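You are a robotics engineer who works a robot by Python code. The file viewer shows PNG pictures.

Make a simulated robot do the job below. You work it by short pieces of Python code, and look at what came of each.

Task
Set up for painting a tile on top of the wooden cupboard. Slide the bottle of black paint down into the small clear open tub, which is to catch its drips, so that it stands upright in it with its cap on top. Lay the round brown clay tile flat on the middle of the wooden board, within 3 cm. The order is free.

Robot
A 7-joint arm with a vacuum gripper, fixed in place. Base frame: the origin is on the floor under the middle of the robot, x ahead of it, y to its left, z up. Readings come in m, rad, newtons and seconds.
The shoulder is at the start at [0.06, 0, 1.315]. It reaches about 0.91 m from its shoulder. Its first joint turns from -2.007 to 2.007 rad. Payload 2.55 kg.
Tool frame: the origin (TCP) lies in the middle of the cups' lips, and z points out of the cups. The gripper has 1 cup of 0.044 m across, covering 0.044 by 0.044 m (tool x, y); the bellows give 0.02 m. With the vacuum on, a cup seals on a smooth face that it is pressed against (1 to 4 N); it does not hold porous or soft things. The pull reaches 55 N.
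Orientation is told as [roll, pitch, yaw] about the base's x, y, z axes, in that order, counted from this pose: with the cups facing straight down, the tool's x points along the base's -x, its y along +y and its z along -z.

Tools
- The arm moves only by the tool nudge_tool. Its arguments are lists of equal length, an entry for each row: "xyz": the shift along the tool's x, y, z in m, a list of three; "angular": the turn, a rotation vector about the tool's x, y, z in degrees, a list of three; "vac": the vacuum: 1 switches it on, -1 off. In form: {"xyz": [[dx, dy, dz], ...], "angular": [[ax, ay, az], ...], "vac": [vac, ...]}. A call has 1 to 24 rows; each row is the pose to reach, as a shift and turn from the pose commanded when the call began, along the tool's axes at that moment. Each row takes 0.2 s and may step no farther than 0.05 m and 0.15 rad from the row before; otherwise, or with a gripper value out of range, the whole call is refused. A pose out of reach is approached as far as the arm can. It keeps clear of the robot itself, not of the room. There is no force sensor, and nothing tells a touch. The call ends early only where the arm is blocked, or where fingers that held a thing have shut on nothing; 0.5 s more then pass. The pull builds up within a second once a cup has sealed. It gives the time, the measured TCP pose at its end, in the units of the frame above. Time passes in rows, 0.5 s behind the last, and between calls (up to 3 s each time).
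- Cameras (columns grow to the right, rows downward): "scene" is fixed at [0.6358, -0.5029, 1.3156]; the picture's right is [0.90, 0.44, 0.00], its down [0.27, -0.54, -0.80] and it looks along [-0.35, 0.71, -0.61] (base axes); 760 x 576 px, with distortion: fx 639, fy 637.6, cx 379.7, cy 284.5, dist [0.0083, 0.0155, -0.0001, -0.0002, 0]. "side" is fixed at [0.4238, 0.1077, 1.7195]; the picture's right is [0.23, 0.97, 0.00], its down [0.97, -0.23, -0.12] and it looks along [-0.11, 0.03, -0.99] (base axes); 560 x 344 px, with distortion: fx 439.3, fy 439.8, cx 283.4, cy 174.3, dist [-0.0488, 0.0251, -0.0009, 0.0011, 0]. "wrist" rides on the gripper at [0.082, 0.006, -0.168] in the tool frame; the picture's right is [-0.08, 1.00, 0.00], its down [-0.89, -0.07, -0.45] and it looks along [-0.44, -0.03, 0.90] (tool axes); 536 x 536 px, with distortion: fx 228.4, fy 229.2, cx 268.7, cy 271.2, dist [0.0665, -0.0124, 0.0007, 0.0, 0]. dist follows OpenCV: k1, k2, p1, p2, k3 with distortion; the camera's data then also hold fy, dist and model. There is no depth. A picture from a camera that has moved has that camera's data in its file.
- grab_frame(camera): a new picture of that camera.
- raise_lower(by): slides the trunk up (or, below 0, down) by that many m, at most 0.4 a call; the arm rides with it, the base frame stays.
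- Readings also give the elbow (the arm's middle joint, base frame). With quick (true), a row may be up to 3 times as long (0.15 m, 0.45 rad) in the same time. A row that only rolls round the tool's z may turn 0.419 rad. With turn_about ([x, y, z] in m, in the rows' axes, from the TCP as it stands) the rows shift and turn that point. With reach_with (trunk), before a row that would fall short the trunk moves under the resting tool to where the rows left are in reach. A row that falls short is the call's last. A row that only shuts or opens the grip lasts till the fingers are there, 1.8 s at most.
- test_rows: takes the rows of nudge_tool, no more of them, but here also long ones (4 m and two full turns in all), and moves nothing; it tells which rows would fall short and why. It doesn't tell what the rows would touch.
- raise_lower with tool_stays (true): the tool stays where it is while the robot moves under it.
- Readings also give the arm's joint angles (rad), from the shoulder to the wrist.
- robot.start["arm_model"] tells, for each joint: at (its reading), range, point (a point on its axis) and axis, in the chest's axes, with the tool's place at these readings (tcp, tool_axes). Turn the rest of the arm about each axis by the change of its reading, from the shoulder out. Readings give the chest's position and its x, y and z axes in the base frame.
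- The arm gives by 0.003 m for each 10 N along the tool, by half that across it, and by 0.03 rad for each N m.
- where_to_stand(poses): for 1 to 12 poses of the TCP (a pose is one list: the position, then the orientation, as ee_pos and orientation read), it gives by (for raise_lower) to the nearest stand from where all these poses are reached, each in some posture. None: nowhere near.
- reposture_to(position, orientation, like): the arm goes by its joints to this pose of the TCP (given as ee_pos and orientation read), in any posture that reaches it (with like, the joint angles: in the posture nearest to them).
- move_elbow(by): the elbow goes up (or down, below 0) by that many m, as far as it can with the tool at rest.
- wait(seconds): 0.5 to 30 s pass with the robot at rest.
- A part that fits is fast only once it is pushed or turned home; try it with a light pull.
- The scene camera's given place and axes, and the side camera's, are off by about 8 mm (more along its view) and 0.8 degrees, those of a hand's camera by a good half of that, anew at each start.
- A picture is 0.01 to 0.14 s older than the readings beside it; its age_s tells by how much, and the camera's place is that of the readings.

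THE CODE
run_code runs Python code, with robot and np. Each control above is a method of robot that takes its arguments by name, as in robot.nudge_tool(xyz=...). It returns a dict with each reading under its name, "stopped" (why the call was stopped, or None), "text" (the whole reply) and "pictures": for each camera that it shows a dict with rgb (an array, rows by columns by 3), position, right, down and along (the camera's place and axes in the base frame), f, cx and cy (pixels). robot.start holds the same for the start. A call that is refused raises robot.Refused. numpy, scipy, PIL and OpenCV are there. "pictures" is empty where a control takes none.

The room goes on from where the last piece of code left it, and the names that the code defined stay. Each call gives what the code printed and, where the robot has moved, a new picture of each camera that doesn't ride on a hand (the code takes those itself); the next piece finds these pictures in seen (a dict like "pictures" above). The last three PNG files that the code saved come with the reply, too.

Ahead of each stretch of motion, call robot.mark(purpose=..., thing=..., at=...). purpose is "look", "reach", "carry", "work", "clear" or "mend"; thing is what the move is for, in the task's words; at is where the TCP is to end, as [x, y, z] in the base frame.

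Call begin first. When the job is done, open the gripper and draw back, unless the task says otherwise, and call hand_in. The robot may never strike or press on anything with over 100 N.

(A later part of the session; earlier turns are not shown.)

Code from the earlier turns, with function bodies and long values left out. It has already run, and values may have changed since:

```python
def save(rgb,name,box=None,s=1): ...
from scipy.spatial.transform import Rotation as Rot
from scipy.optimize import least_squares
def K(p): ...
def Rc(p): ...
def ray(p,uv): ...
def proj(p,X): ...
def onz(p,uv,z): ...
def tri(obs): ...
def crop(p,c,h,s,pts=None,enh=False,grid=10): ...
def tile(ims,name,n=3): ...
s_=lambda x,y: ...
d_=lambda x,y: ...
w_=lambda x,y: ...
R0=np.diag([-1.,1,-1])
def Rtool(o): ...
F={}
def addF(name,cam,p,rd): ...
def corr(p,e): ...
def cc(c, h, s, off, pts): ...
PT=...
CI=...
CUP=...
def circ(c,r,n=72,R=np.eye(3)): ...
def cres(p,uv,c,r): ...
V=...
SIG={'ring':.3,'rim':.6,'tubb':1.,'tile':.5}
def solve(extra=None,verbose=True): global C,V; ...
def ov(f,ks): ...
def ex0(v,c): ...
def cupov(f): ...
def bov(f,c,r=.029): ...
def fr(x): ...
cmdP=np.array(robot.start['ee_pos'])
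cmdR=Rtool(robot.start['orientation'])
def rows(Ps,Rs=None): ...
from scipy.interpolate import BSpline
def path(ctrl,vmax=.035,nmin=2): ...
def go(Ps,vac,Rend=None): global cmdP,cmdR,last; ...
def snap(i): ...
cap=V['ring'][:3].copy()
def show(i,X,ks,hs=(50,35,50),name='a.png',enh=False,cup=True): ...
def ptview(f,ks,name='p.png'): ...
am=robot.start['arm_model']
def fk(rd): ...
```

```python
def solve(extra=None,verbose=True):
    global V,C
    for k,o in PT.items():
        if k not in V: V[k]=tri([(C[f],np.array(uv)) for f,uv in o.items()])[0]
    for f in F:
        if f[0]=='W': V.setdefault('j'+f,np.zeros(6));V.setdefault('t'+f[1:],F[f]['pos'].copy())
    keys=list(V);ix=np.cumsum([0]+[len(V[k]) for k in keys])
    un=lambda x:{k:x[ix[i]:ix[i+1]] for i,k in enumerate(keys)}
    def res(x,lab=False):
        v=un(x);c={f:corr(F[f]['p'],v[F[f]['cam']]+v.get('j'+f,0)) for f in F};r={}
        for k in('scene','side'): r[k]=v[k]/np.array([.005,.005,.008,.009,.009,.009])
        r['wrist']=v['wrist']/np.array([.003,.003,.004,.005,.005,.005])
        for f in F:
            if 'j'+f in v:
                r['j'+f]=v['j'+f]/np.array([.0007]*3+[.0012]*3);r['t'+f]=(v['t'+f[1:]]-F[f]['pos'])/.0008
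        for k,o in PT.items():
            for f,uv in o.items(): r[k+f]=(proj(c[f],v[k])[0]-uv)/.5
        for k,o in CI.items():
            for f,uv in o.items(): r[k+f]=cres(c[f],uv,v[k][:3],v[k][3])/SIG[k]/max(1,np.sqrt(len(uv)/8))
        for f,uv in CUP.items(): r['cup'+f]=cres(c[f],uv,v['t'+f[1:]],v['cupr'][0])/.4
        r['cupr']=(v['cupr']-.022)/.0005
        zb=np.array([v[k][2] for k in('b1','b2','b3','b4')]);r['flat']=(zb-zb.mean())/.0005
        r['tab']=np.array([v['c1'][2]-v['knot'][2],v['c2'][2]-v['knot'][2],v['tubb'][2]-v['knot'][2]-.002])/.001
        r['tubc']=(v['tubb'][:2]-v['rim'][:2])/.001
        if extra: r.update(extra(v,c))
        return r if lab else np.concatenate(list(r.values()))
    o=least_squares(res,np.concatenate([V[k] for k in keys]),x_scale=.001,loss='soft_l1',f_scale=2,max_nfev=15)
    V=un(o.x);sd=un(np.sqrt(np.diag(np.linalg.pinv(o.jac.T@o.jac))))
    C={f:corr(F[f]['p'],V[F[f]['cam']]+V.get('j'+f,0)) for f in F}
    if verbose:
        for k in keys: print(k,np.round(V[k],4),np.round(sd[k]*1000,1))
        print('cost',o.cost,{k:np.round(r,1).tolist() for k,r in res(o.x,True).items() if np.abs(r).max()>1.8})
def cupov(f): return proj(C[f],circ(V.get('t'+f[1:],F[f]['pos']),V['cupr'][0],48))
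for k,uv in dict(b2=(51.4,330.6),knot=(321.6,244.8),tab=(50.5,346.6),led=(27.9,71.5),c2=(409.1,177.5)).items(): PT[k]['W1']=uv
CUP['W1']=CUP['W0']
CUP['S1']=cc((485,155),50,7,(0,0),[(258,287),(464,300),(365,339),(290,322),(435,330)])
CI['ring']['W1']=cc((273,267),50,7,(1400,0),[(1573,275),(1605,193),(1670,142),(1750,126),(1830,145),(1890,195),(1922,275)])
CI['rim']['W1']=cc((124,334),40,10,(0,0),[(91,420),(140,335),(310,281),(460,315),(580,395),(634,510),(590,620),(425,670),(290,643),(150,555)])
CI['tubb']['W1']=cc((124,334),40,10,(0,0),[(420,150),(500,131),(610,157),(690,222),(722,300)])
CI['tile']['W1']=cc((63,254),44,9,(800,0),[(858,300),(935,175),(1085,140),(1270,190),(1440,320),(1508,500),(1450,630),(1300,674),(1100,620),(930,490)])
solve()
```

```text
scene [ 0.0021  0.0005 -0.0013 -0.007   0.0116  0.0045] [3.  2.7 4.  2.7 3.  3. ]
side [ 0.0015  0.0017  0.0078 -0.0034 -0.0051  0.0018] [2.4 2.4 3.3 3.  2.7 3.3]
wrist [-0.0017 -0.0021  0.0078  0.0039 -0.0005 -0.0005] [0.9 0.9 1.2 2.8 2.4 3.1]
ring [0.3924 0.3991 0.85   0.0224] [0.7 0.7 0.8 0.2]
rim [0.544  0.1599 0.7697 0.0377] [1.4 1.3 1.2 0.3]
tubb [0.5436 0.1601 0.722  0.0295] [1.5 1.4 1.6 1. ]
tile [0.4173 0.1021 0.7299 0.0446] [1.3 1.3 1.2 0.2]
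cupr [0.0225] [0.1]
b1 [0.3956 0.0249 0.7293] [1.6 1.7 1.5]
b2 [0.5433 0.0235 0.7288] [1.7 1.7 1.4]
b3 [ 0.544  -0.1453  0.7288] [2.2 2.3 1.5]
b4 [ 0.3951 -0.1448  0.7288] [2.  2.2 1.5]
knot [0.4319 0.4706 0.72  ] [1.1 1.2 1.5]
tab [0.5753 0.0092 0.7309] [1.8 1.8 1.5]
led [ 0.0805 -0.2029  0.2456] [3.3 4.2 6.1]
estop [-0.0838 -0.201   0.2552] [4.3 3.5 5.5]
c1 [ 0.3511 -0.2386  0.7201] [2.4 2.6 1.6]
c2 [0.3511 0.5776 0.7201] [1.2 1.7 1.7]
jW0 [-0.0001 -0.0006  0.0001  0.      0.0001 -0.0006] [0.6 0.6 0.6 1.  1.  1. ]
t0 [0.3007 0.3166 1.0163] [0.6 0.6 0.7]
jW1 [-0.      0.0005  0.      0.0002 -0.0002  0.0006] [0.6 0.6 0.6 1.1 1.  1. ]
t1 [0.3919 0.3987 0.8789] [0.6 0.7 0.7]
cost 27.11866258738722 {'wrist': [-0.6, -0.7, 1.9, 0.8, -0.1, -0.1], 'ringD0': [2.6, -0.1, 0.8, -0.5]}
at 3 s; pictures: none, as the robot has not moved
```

```python
cap=V['ring'][:3].copy()
tgt=cmdP+(cap-V['t1'])+[0,0,-.005]
Ps=path([tgt],.012)
go(list(Ps)+[Ps[-1]],[-1]*(len(Ps)-1)+[1,1])
snap(2);show(2,cap,['ring'],name='g.png')
```

```text
time_s: 4.6
ee_pos: [0.3894, 0.3966, 0.8472]
orientation: [-0.004, -0.004, 0.001]
joint angles: [-0.878, 1.094, 0.508, 0.88, -0.007, 0.66, 0.881]
elbow: [0.248, 0.2273, 1.3464]
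joints allow a turn about the tool's z of: [2.094, -3.84]
trunk travel left (down, up): [-0.867, 0.123]
chest position: [-0.0023, 0.0003, 1.3155]
chest axes: [[1.0, 0.0, 0.0017], [0.0, 1.0, -0.0003], [-0.0017, 0.0003, 1.0]]
cmd [0.3931 0.4007 0.8427] err [-0.0037 -0.0041  0.0045]
S2 [484. 163.] 50 7
D2 [424. 174.] 35 10
W2 [274. 278.] 50 7
at 5 s; pictures: scene, side
```

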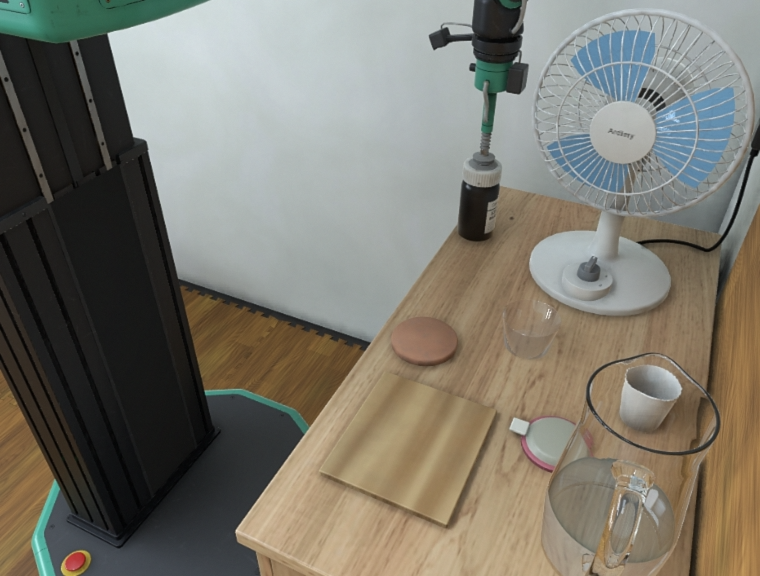

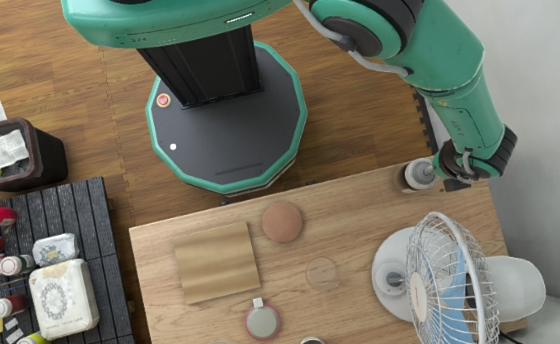

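View /workdir/runs/start0/g.png

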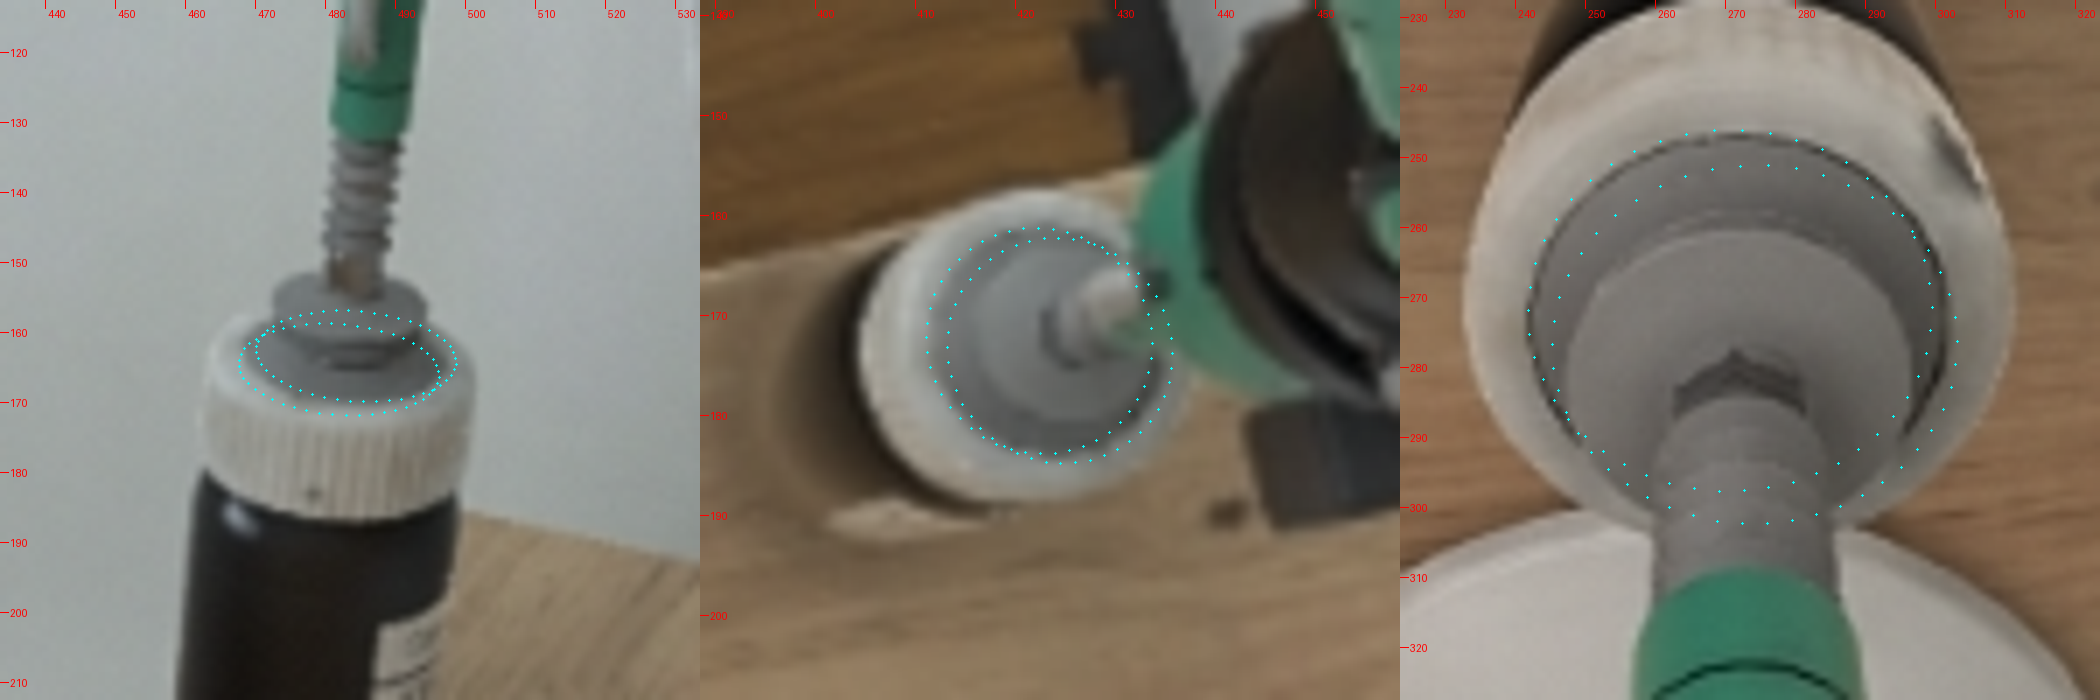

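```python
tub=V['rim'][:3].copy()
robot.mark(purpose='carry',thing='bottle of black paint',at=[tub[0],tub[1],.852])
go(path([cmdP+[0,0,.04],[.383,.385,.905]],.022),1)
snap(3);show(3,F['W3']['pos']-[0,0,.06],[],hs=(58,35,58),name='g3.png')
```

```text
time_s: 6.6
ee_pos: [0.3818, 0.384, 0.9074]
orientation: [-0.004, 0.001, 0.002]
joint angles: [-0.871, 0.857, 0.56, 1.058, -0.002, 0.668, 0.869]
elbow: [0.242, 0.2147, 1.4075]
joints allow a turn about the tool's z of: [2.094, -3.84]
trunk travel left (down, up): [-0.867, 0.123]
chest position: [-0.0019, 0.0008, 1.3155]
chest axes: [[1.0, 0.0, 0.0014], [0.0, 1.0, -0.0006], [-0.0014, 0.0006, 1.0]]
cmd [0.383 0.385 0.905] err [-0.0012 -0.001   0.0024]
S3 [475. 167.] 58 6
D3 [415. 170.] 35 10
W3 [271. 246.] 58 6
at 7 s; pictures: scene, side
```

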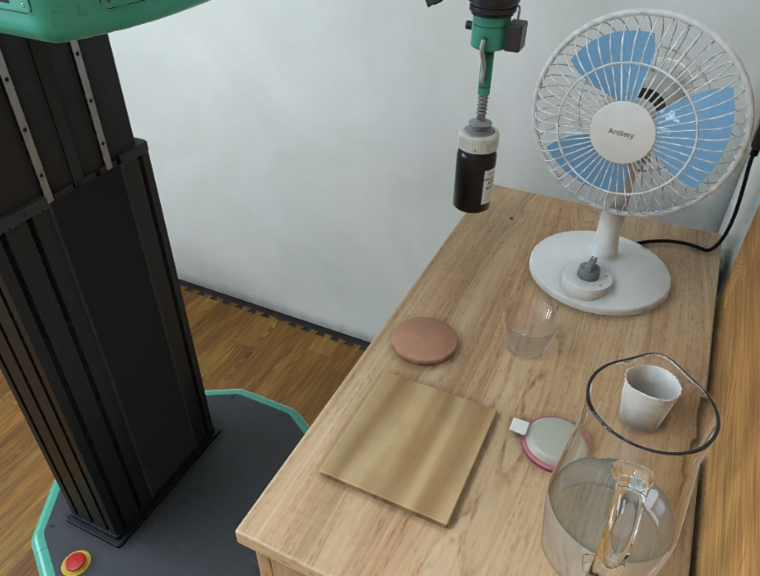

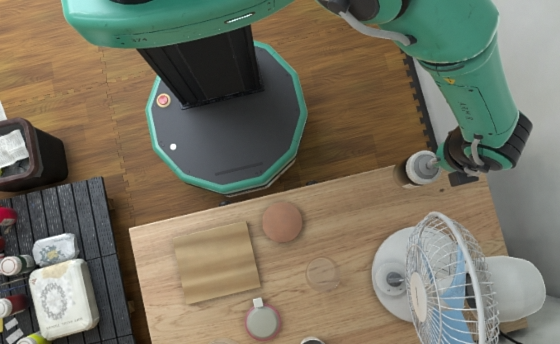

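View /workdir/runs/start0/g3.png

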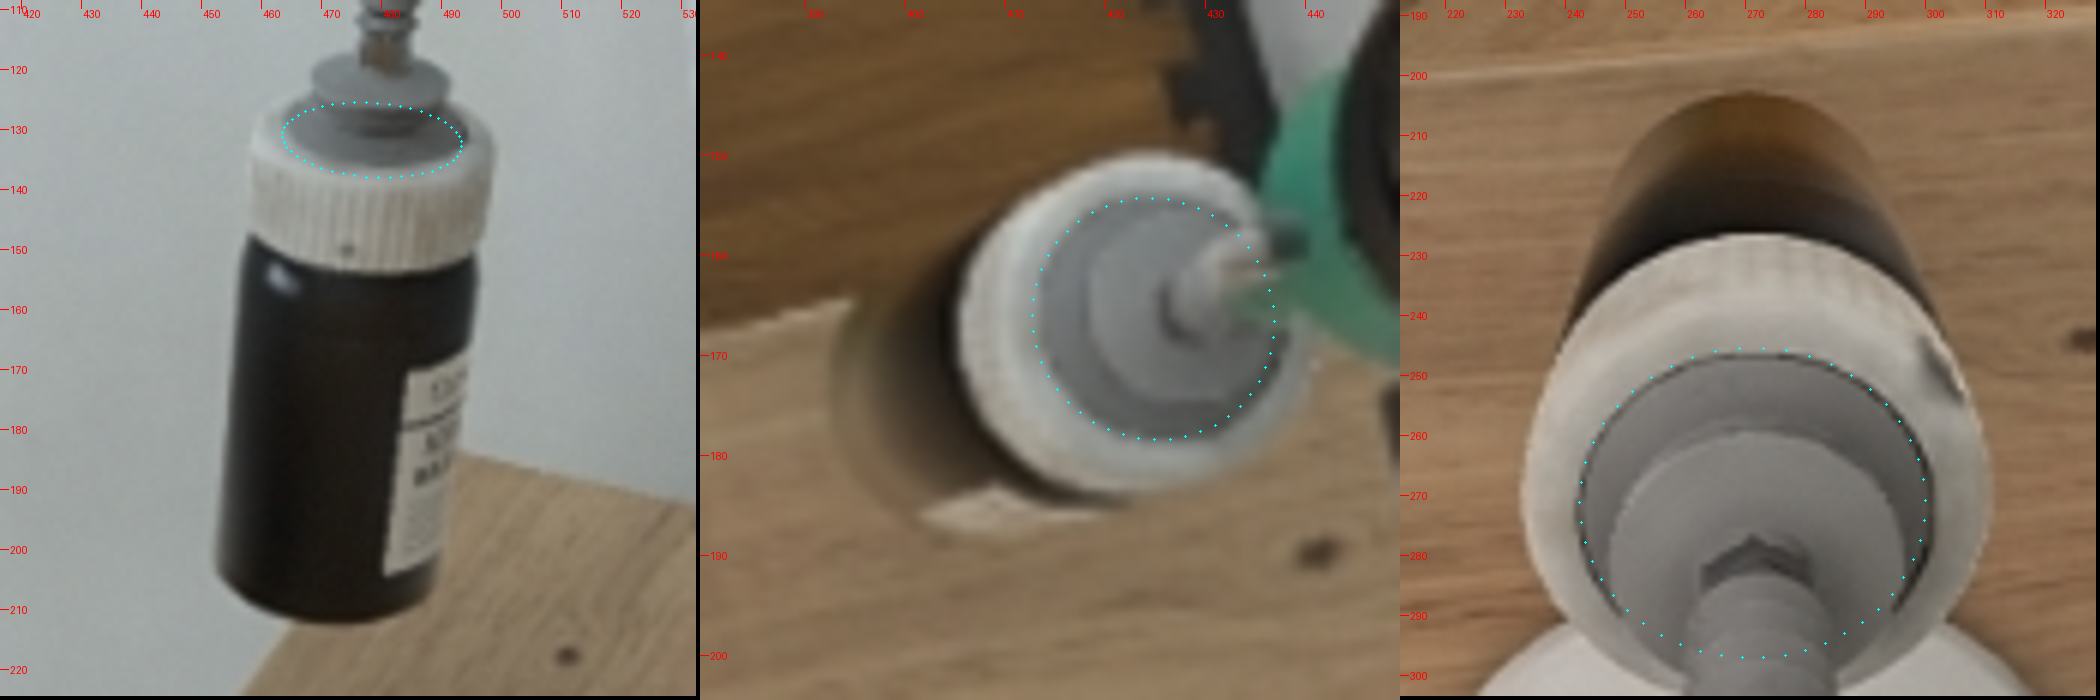

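```python
go(path([[.365,.30,.92],[.42,.17,.922],[tub[0]+.001,tub[1]+.0005,.915]],.032),1)
snap(4);show(4,tub+[0,0,.0],['rim','tubb'],hs=(58,35,50),name='g4.png');save(C['W4']['rgb'],'w.png',s=2)
```

```text
time_s: 10.3
ee_pos: [0.5452, 0.1573, 0.9168]
orientation: [-0.004, 0.001, 0.002]
joint angles: [-0.314, 0.869, 0.532, 1.04, -0.003, 0.703, 0.314]
elbow: [0.3259, 0.0863, 1.4079]
joints allow a turn about the tool's z of: [2.618, -3.316]
trunk travel left (down, up): [-0.867, 0.123]
chest position: [-0.0025, 0.0012, 1.3147]
chest axes: [[1.0, 0.0, 0.0018], [0.0, 1.0, -0.0008], [-0.0018, 0.0008, 1.0]]
cmd [0.545  0.1604 0.915 ] err [ 0.0002 -0.0031  0.0018]
S4 [531. 317.] 58 6
D4 [322. 274.] 35 10
W4 [272. 223.] 50 7
at 10 s; pictures: scene, side, w.png
```

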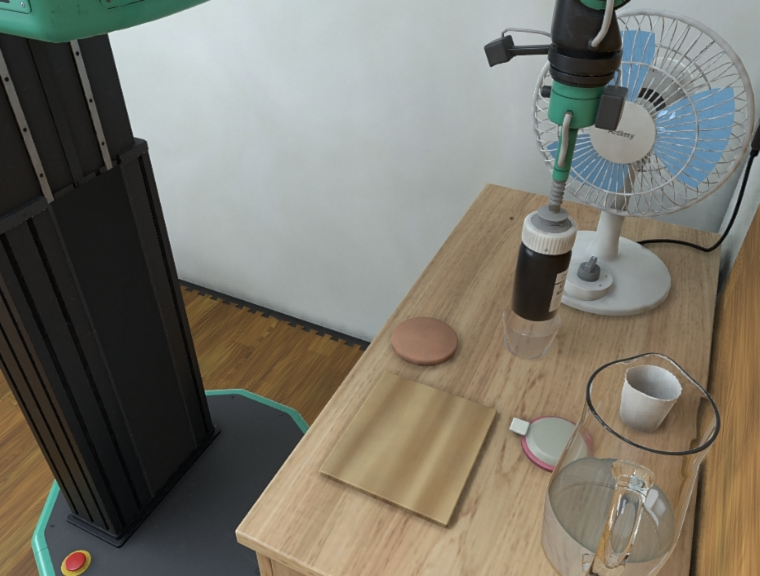

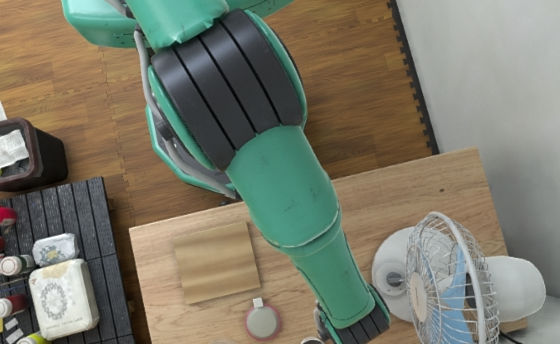

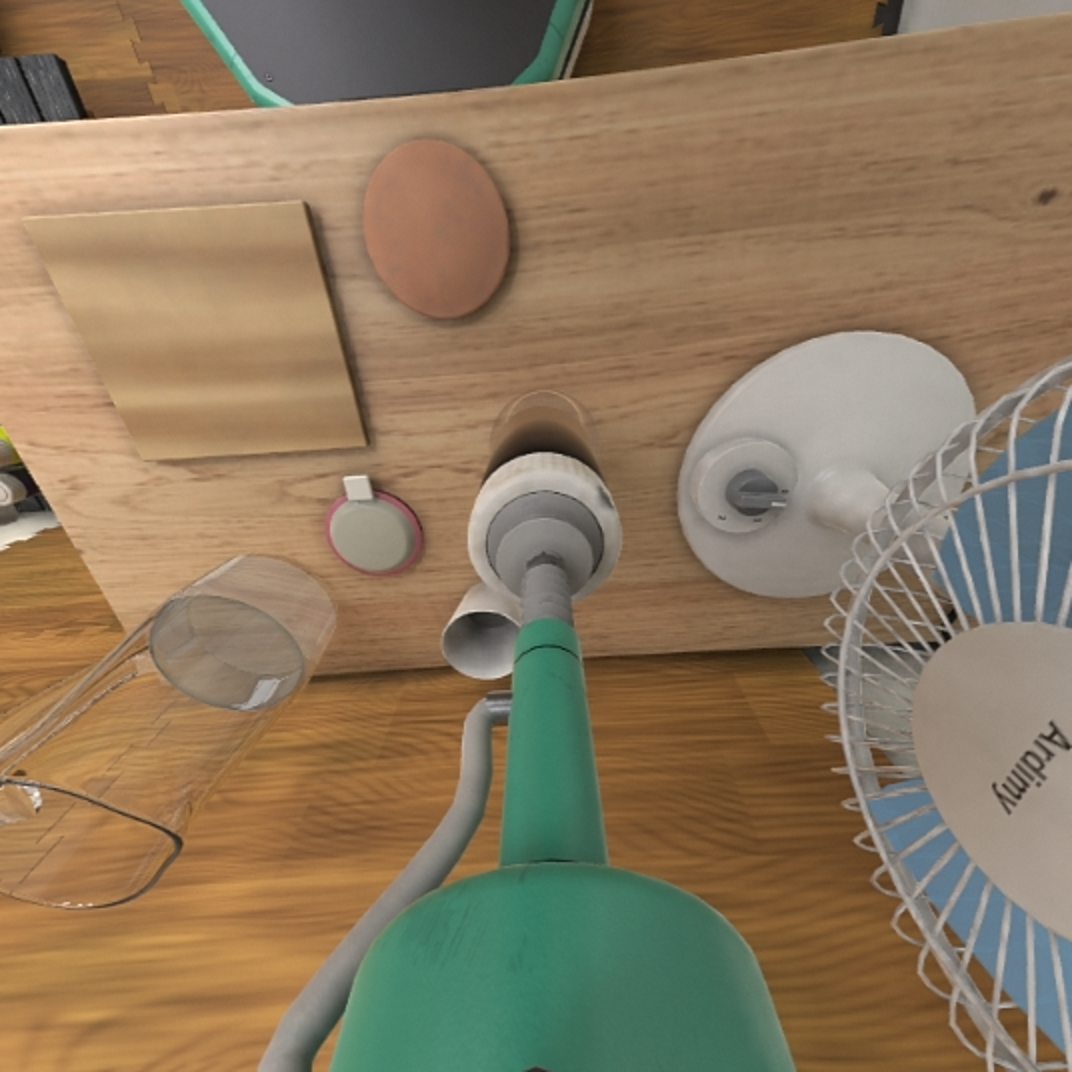

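View /workdir/runs/start0/g4.png

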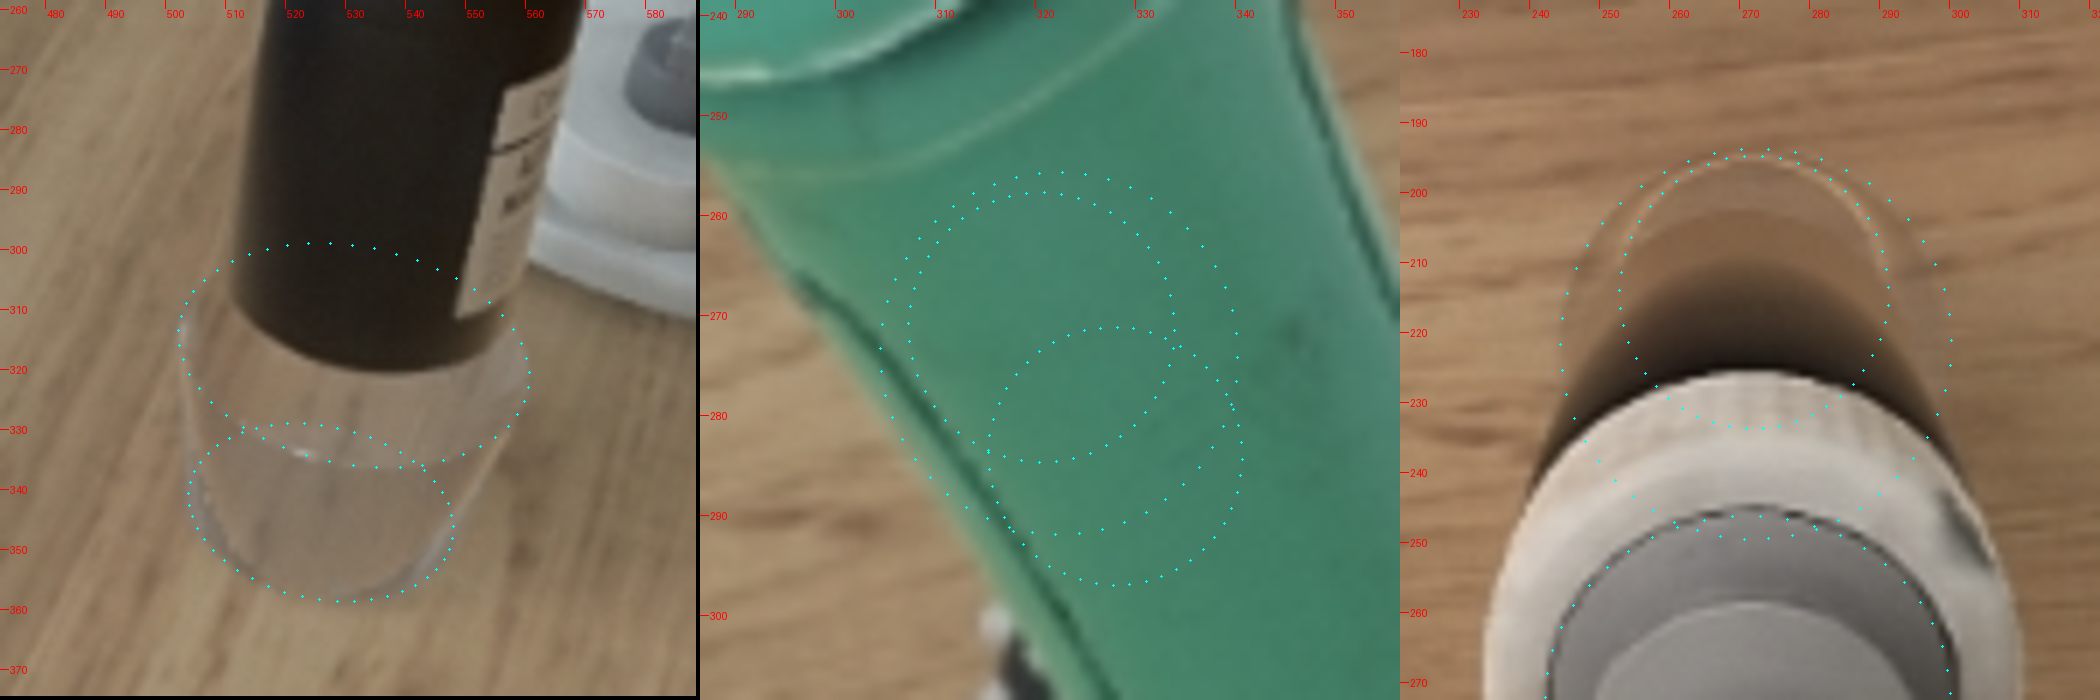

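```python
def avg(cam,n=4): return np.mean([robot.grab_frame(camera=cam)['pictures'][cam]['rgb'].astype(float) for i in range(n)],0)
def st(a,lo,hi): return np.clip((a-np.array(lo))/(np.array(hi)-lo)*255,0,255)
aw=avg('wrist');asn=avg('scene')
tile([crop(st(aw,[100,70,45],[175,140,110]),(272,218),37,12),crop(st(asn,[0,0,0],[170,150,130]),(535,305),45,10)],'q.png')
ptview('W4',['b1','b2','b3','b4','knot','tab'])
tile([crop(C['W4'],(218,114),55,8,ov('W4',['tile'])),crop(asn,(550,230),40,11,cupov('S4'))],'r.png')
```

```text
b1 [151.   98.9]
b2 [182.5 222.3]
b3 [ 69.6 229.9]
b4 [  8.3 107. ]
knot [524.6  97.2]
tab [178.1 243.5]
at 10 s; pictures: q.png, p.png, r.png
```

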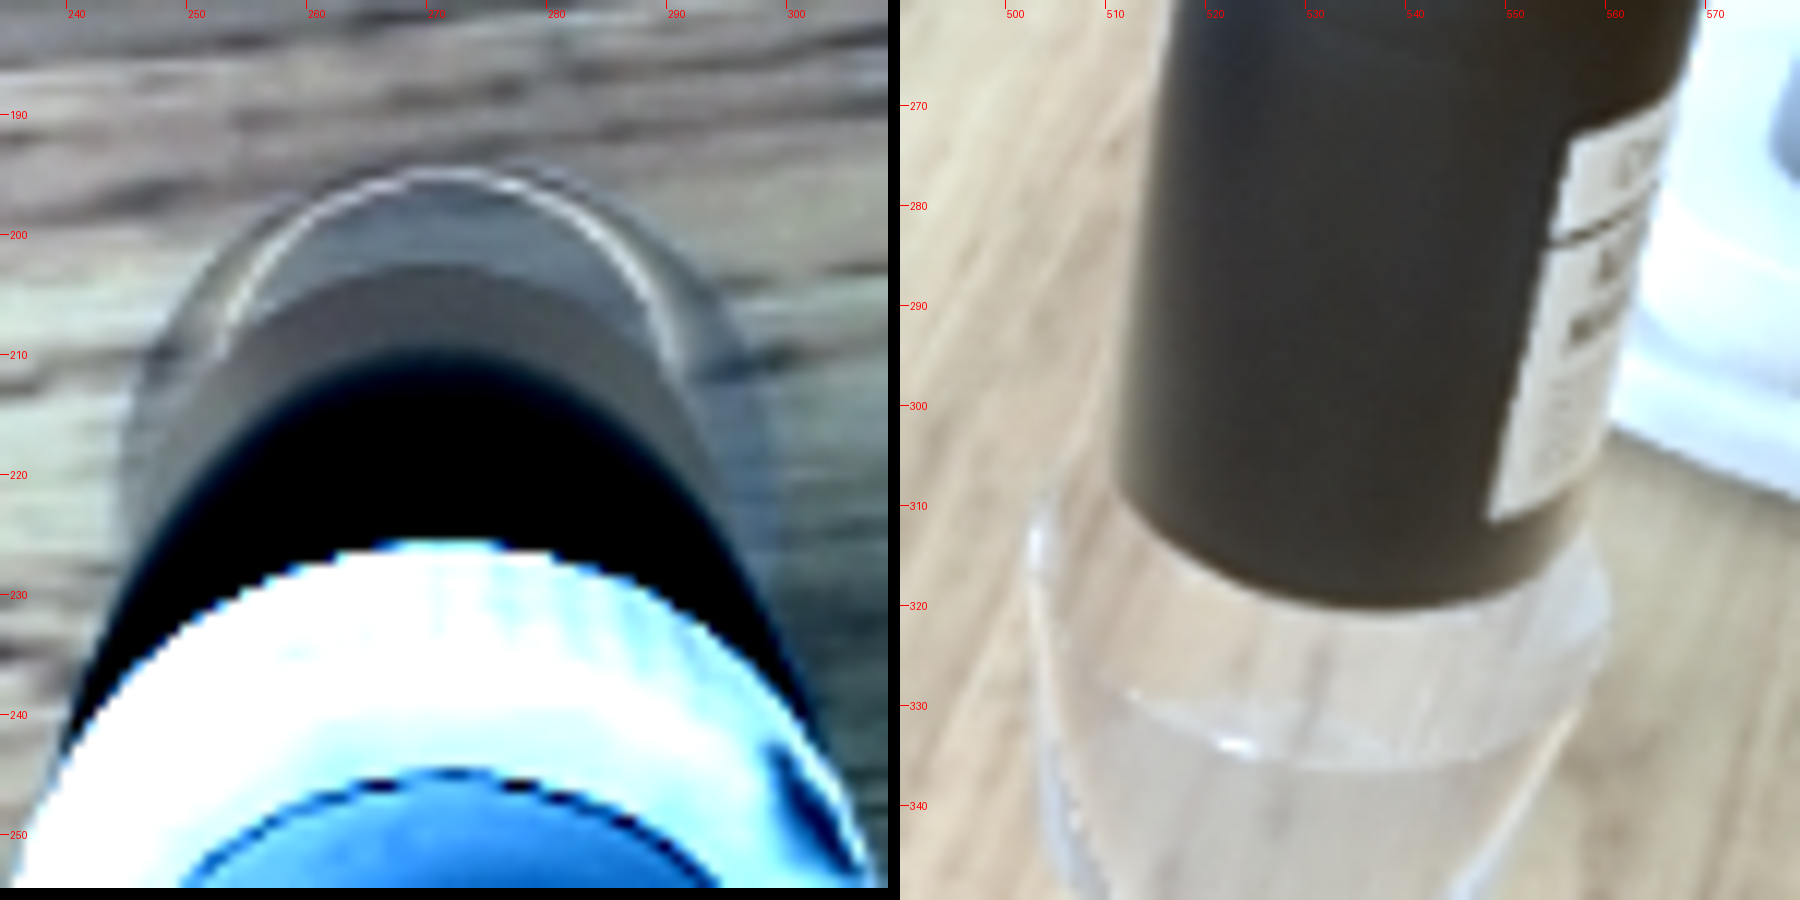

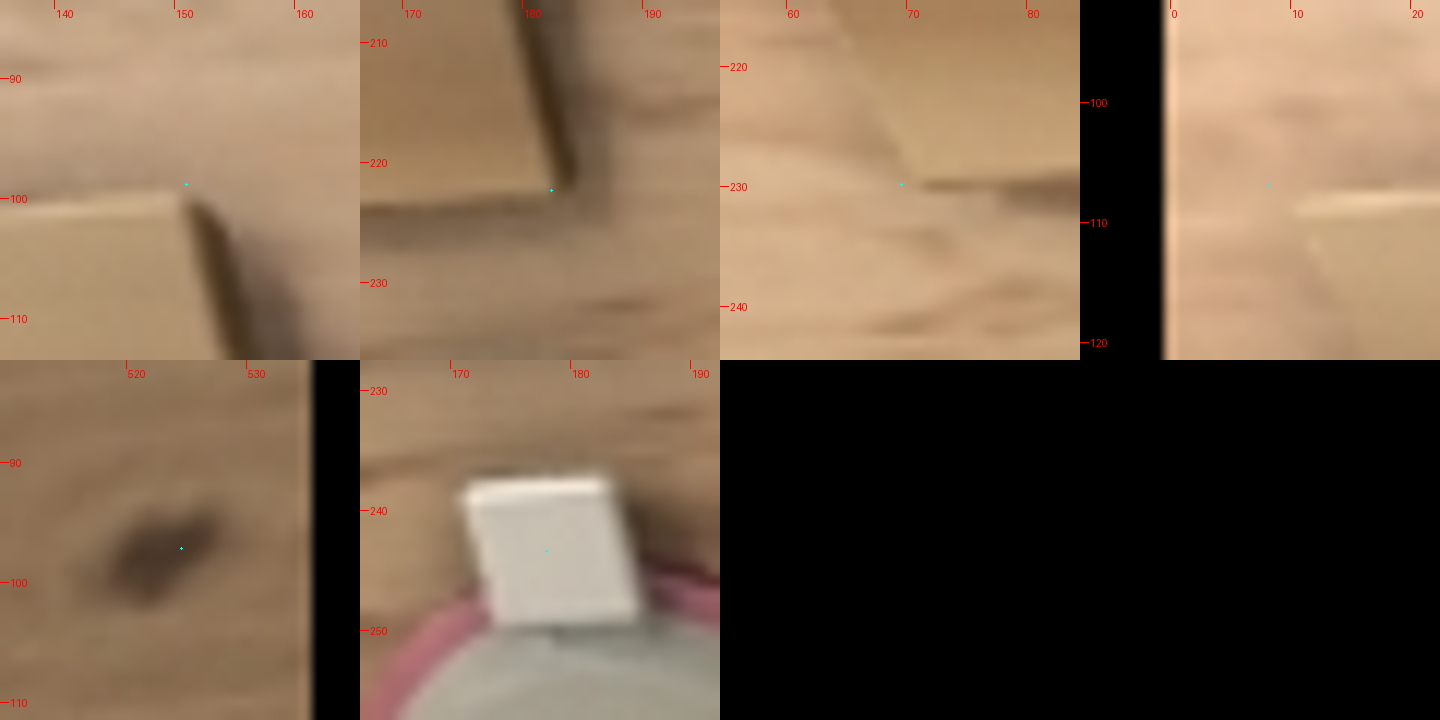

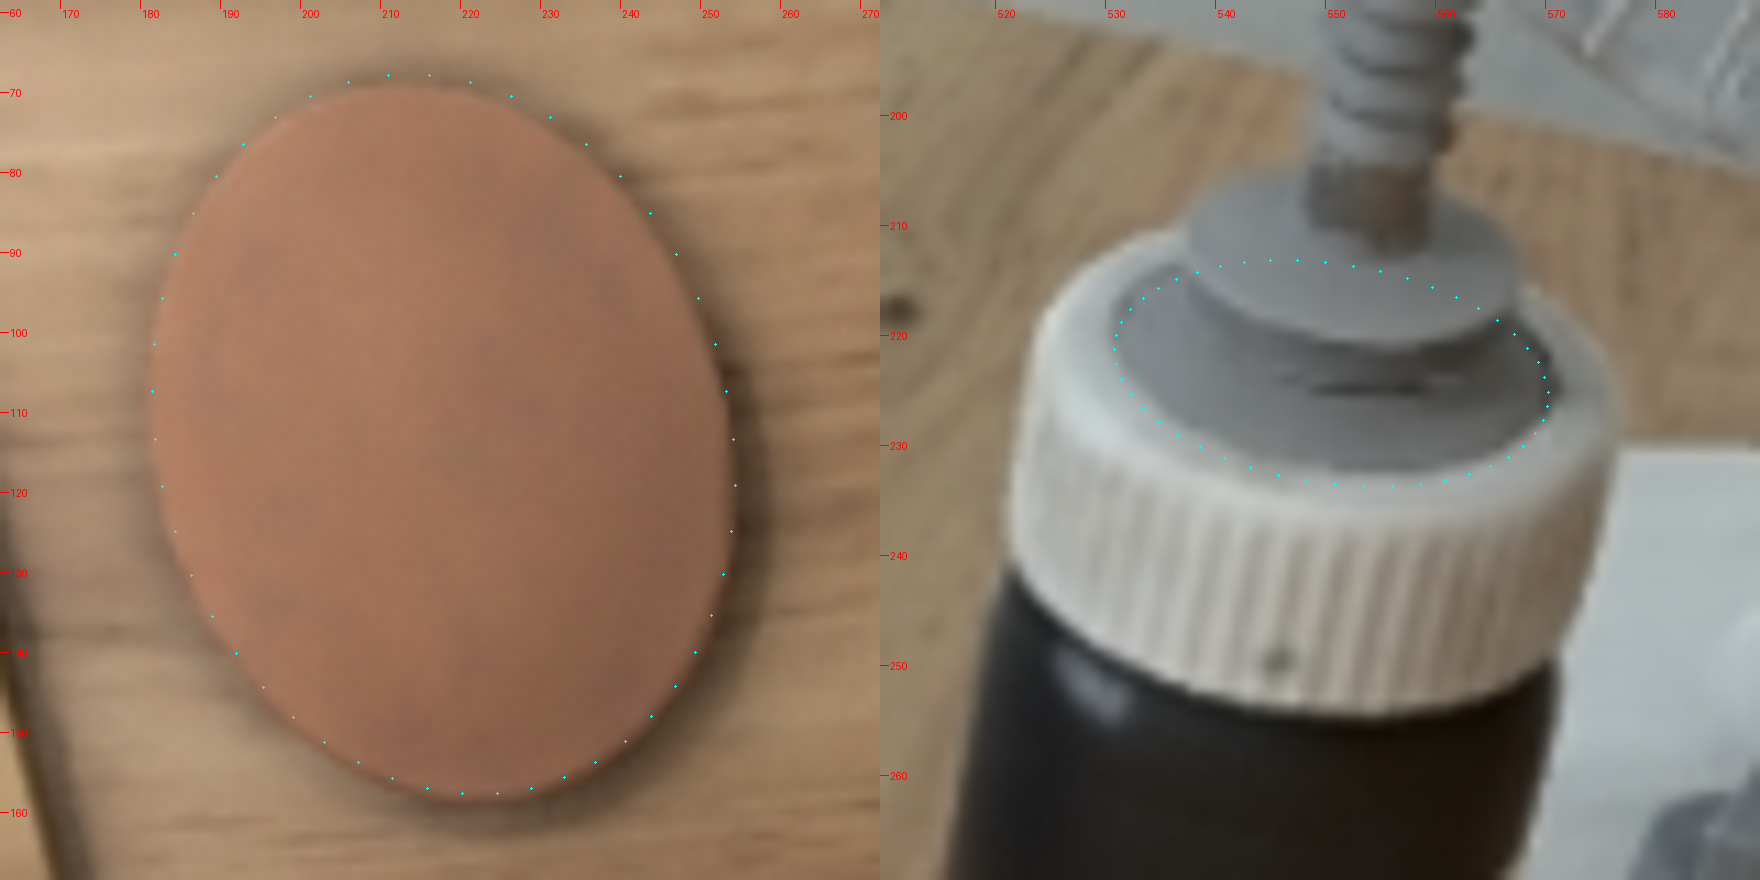

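```python
for k,uv in dict(b1=(150.4,99.7),b2=(183,222.5),b3=(70.8,229.8),b4=(10.2,108.3),knot=(522.8,98),tab=(178.5,243.5)).items(): PT[k]['W4']=uv
CI['rim']['W4']=cc((272,218),37,12,(0,0),[(118,470),(140,360),(215,255),(320,185),(440,160),(560,178),(680,250),(755,360),(782,480)])
CI['rim']['S4']=cc((535,305),45,10,(900,0),[(1028,545),(1135,695),(1237,746),(1380,771),(1500,752),(1611,610)])
CI['tile']['W4']=cc((218,114),55,8,(0,0),[(150,390),(210,185),(405,84),(620,190),(735,480),(680,680),(485,796),(270,700)])
CI['foot']={'W4':cc((272,218),37,12,(0,0),[(170,425),(230,345),(320,285),(430,263),(540,283),(640,345),(700,425)]),
 'S4':cc((535,305),45,10,(900,0),[(1112,465),(1135,515),(1200,570),(1290,603),(1380,615),(1470,603),(1540,570)])}
V['foot']=np.array([.545,.158,.792,.03]);SIG['foot']=.5
CI['ring4']={'S4':cc((550,230),40,11,(880,0),[(1111,328),(1150,400),(1250,455),(1380,474),(1490,452),(1558,382),(1160,270)]),
'W4':cc((272,223),50,7,(1400,0),[(1548,680),(1600,560),(1752,507),(1900,560),(1958,680)])}
V['ring4']=np.array([.545,.158,.918,.0224]);SIG['ring4']=.5
def ex4(v,c): return {'r4':np.r_[(v['ring4'][:3]-v['t4']-[0,0,.001])/.001,(v['ring4'][3]-v['ring'][3])/.0003],'fh':np.array([(v['ring4'][2]-v['foot'][2]-.127)/.002])}
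solve(ex4)
print(V['rim'][:3]-V['foot'][:3],V['ring4'][:3]-V['foot'][:3])
```

```text
scene [ 0.0006  0.0018 -0.0023 -0.006   0.0127  0.0055] [2.3 2.1 2.6 2.3 2.4 2.3]
side [ 0.0002  0.0027  0.0062 -0.0019 -0.0042  0.003 ] [2.2 2.2 2.2 2.7 2.4 2.4]
wrist [-0.0017 -0.0015  0.0067  0.0054 -0.0008  0.0008] [0.7 0.8 1.  2.4 2.  2.3]
ring [0.3925 0.3992 0.8499 0.0225] [0.6 0.6 0.7 0.1]
rim [0.5439 0.1593 0.7693 0.0378] [0.9 0.8 0.9 0.2]
tubb [0.5436 0.1595 0.7215 0.0295] [1.1 1.  1.4 0.9]
tile [0.417  0.1014 0.7296 0.0447] [0.9 0.9 1.  0.2]
cupr [0.0226] [0.1]
b1 [0.3951 0.0236 0.729 ] [1.1 1.1 1.2]
b2 [0.5431 0.0228 0.7283] [1.2 1.1 1.1]
b3 [ 0.5435 -0.1462  0.728 ] [1.4 1.5 1.2]
b4 [ 0.3946 -0.1456  0.7281] [1.4 1.4 1.2]
knot [0.4322 0.471  0.7195] [0.9 1.1 1.2]
tab [0.5751 0.0084 0.7303] [1.2 1.2 1.2]
led [ 0.0786 -0.2029  0.2455] [2.6 3.4 5.4]
estop [-0.0857 -0.2007  0.2541] [3.7 2.5 5. ]
c1 [ 0.3503 -0.2396  0.7196] [1.7 1.7 1.4]
c2 [0.351  0.5785 0.7195] [1.1 1.4 1.5]
jW0 [-0.0002 -0.0009  0.0003 -0.0002  0.0004 -0.0008] [0.5 0.6 0.6 1.  1.  1. ]
t0 [0.3007 0.3164 1.0165] [0.6 0.6 0.7]
jW1 [-0.      0.0003  0.0004  0.0002  0.0003  0.0003] [0.5 0.5 0.6 1.  1.  1. ]
t1 [0.392  0.3987 0.8789] [0.6 0.6 0.6]
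foot [0.544  0.1576 0.7909 0.031 ] [0.9 0.9 1.1 0.5]
ring4 [0.5447 0.1578 0.9176 0.023 ] [0.8 0.7 0.8 0.2]
jW2 [ 0. -0.  0.  0.  0. -0.] [0.7 0.7 0.7 1.2 1.2 1.2]
t2 [0.3894 0.3966 0.8472] [0.8 0.8 0.8]
jW3 [-0. -0.  0. -0. -0.  0.] [0.7 0.7 0.7 1.2 1.2 1.2]
t3 [0.3818 0.384  0.9074] [0.8 0.8 0.8]
jW4 [ 0.0001  0.0004 -0.0006  0.0003 -0.0008  0.0004] [0.6 0.6 0.6 1.1 1.1 1. ]
t4 [0.545  0.1575 0.9167] [0.7 0.7 0.7]
cost 38.02086151437713 {'ringD0': [2.7, 0.1, 1.0, -0.4]}
[-8.99993983e-05  1.70009458e-03 -2.15965403e-02] [0.00070286 0.00021604 0.12674373]
at 10 s; pictures: none, as the robot has not moved
```

```python
go(path([cmdP+[0,.0017,-.008],cmdP+[0,.0017,-.050]],.010),1)
snap(5);show(5,tub+[0,0,-.01],['rim','tubb'],hs=(50,35,50),name='g5.png',cup=False)
```

```text
time_s: 12.1
ee_pos: [0.5457, 0.1622, 0.8736]
orientation: [-0.005, 0.004, 0.001]
joint angles: [-0.319, 1.014, 0.51, 0.942, -0.003, 0.682, 0.319]
elbow: [0.3359, 0.0923, 1.3688]
joints allow a turn about the tool's z of: [2.618, -3.316]
trunk travel left (down, up): [-0.867, 0.123]
chest position: [-0.0048, 0.0001, 1.315]
chest axes: [[1.0, 0.0, 0.0036], [0.0, 1.0, -0.0004], [-0.0036, 0.0004, 1.0]]
cmd [0.545  0.1621 0.865 ] err [0.0007 0.0001 0.0086]
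S5 [530. 322.] 50 7
D5 [322. 273.] 35 10
W5 [269. 230.] 50 7
at 12 s; pictures: scene, side
```

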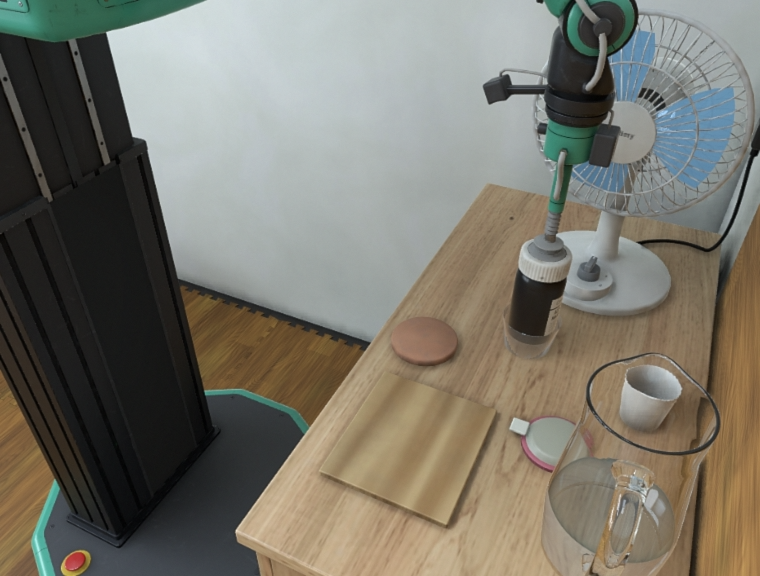

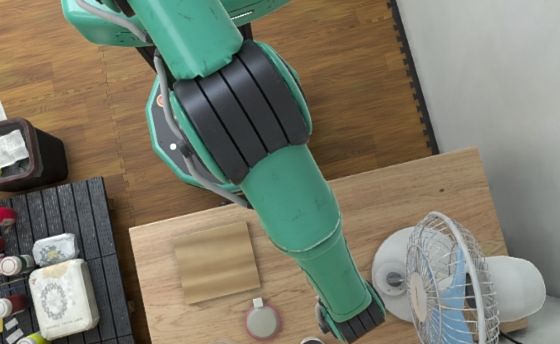

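View /workdir/runs/start0/g5.png

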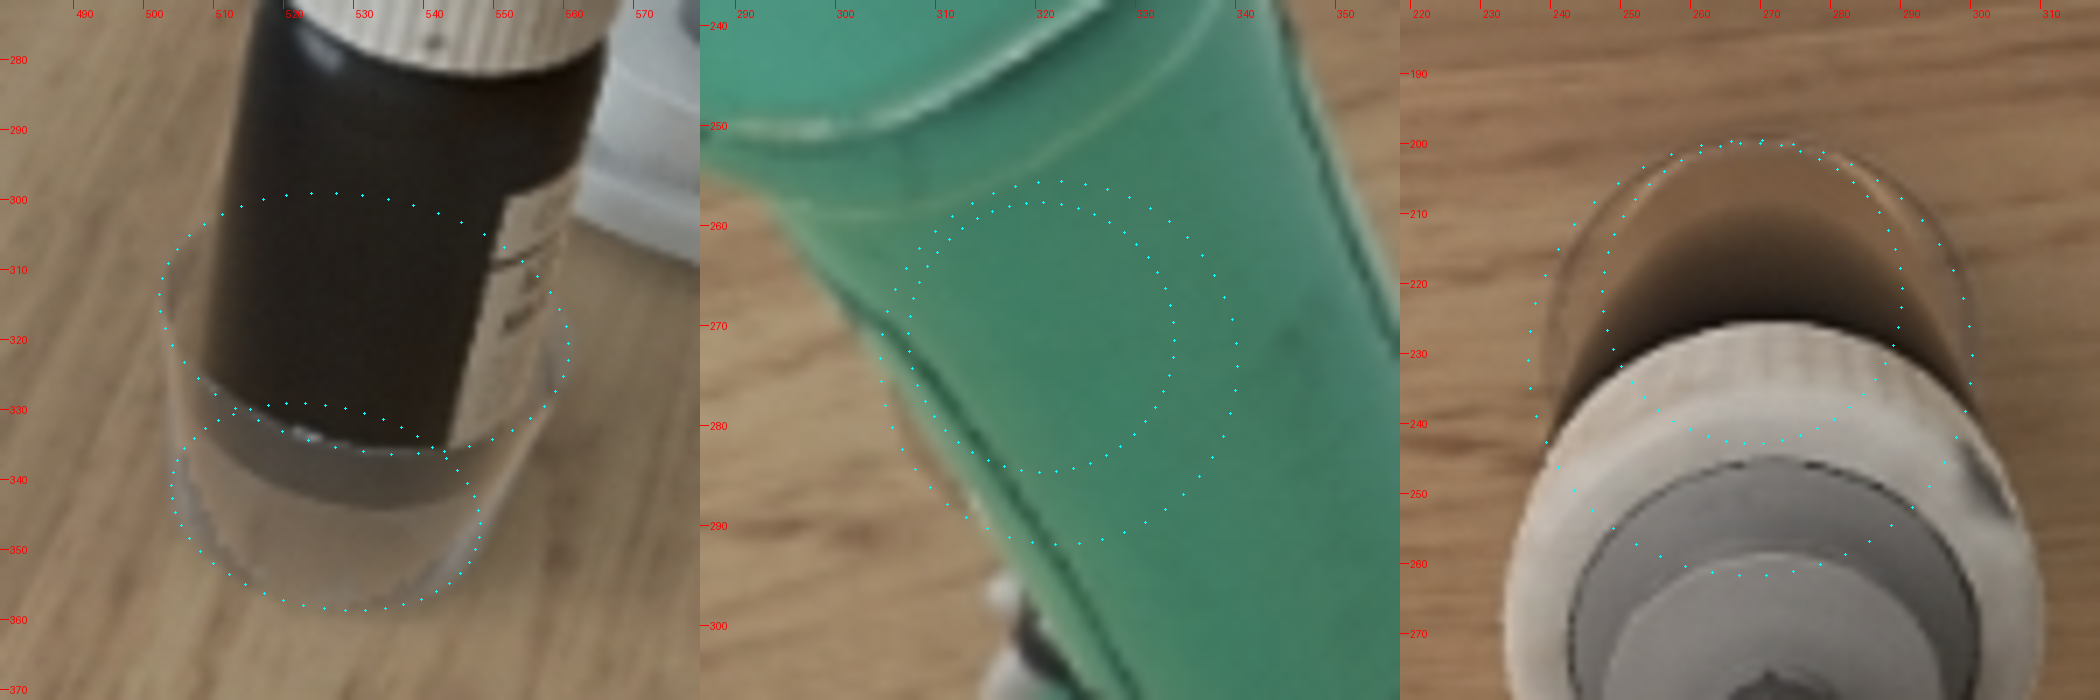

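```python
def tcp_from(p): return p['position']+np.array([.082,-.006,-.1685])
for f in('W0','W1','W2','W3','W4','W5'): print(f,tcp_from(F[f]['p']),F[f]['pos'],F[f]['p']['along'],F[f]['p']['age_s'])
snap(6);print(tcp_from(F['W6']['p']),F['W6']['p']['along'])
print(fk(last))
tile([crop(C['S4'],(545,240),75,5,cupov('S4')),crop(C['S5'],(545,270),75,5,cupov('S5')),crop(C['S6'],(545,270),75,5,cupov('S5')),
crop(C['W4'],(272,262),75,5),crop(C['W5'],(272,262),75,5),crop(C['W6'],(272,262),75,5)],'q.png')
save(C['W6']['rgb'],'w.png',s=2)
```

```text
W0 [0.3014 0.3166 1.0171] [0.3004 0.317  1.0157] [ 0.4445 -0.0368 -0.8951] 0.026
W1 [0.3915 0.3988 0.8791] [0.3922 0.3982 0.8792] [ 0.4445 -0.0368 -0.895 ] 0.026
W2 [0.3886 0.3978 0.8458] [0.3894 0.3966 0.8472] [ 0.4493 -0.0378 -0.8926] 0.016
W3 [0.3822 0.3848 0.907 ] [0.3818 0.384  0.9074] [ 0.4441 -0.038  -0.8952] 0.022
W4 [0.5452 0.1579 0.9154] [0.5452 0.1573 0.9168] [ 0.4449 -0.0367 -0.8949] 0.015
W5 [0.546  0.1626 0.8733] [0.5457 0.1622 0.8736] [ 0.4423 -0.038  -0.896 ] 0.018
[0.546  0.1626 0.8733] [ 0.4423 -0.038  -0.896 ]
[0.54621132 0.15904193 0.87471815]
at 12 s; pictures: w.png
```

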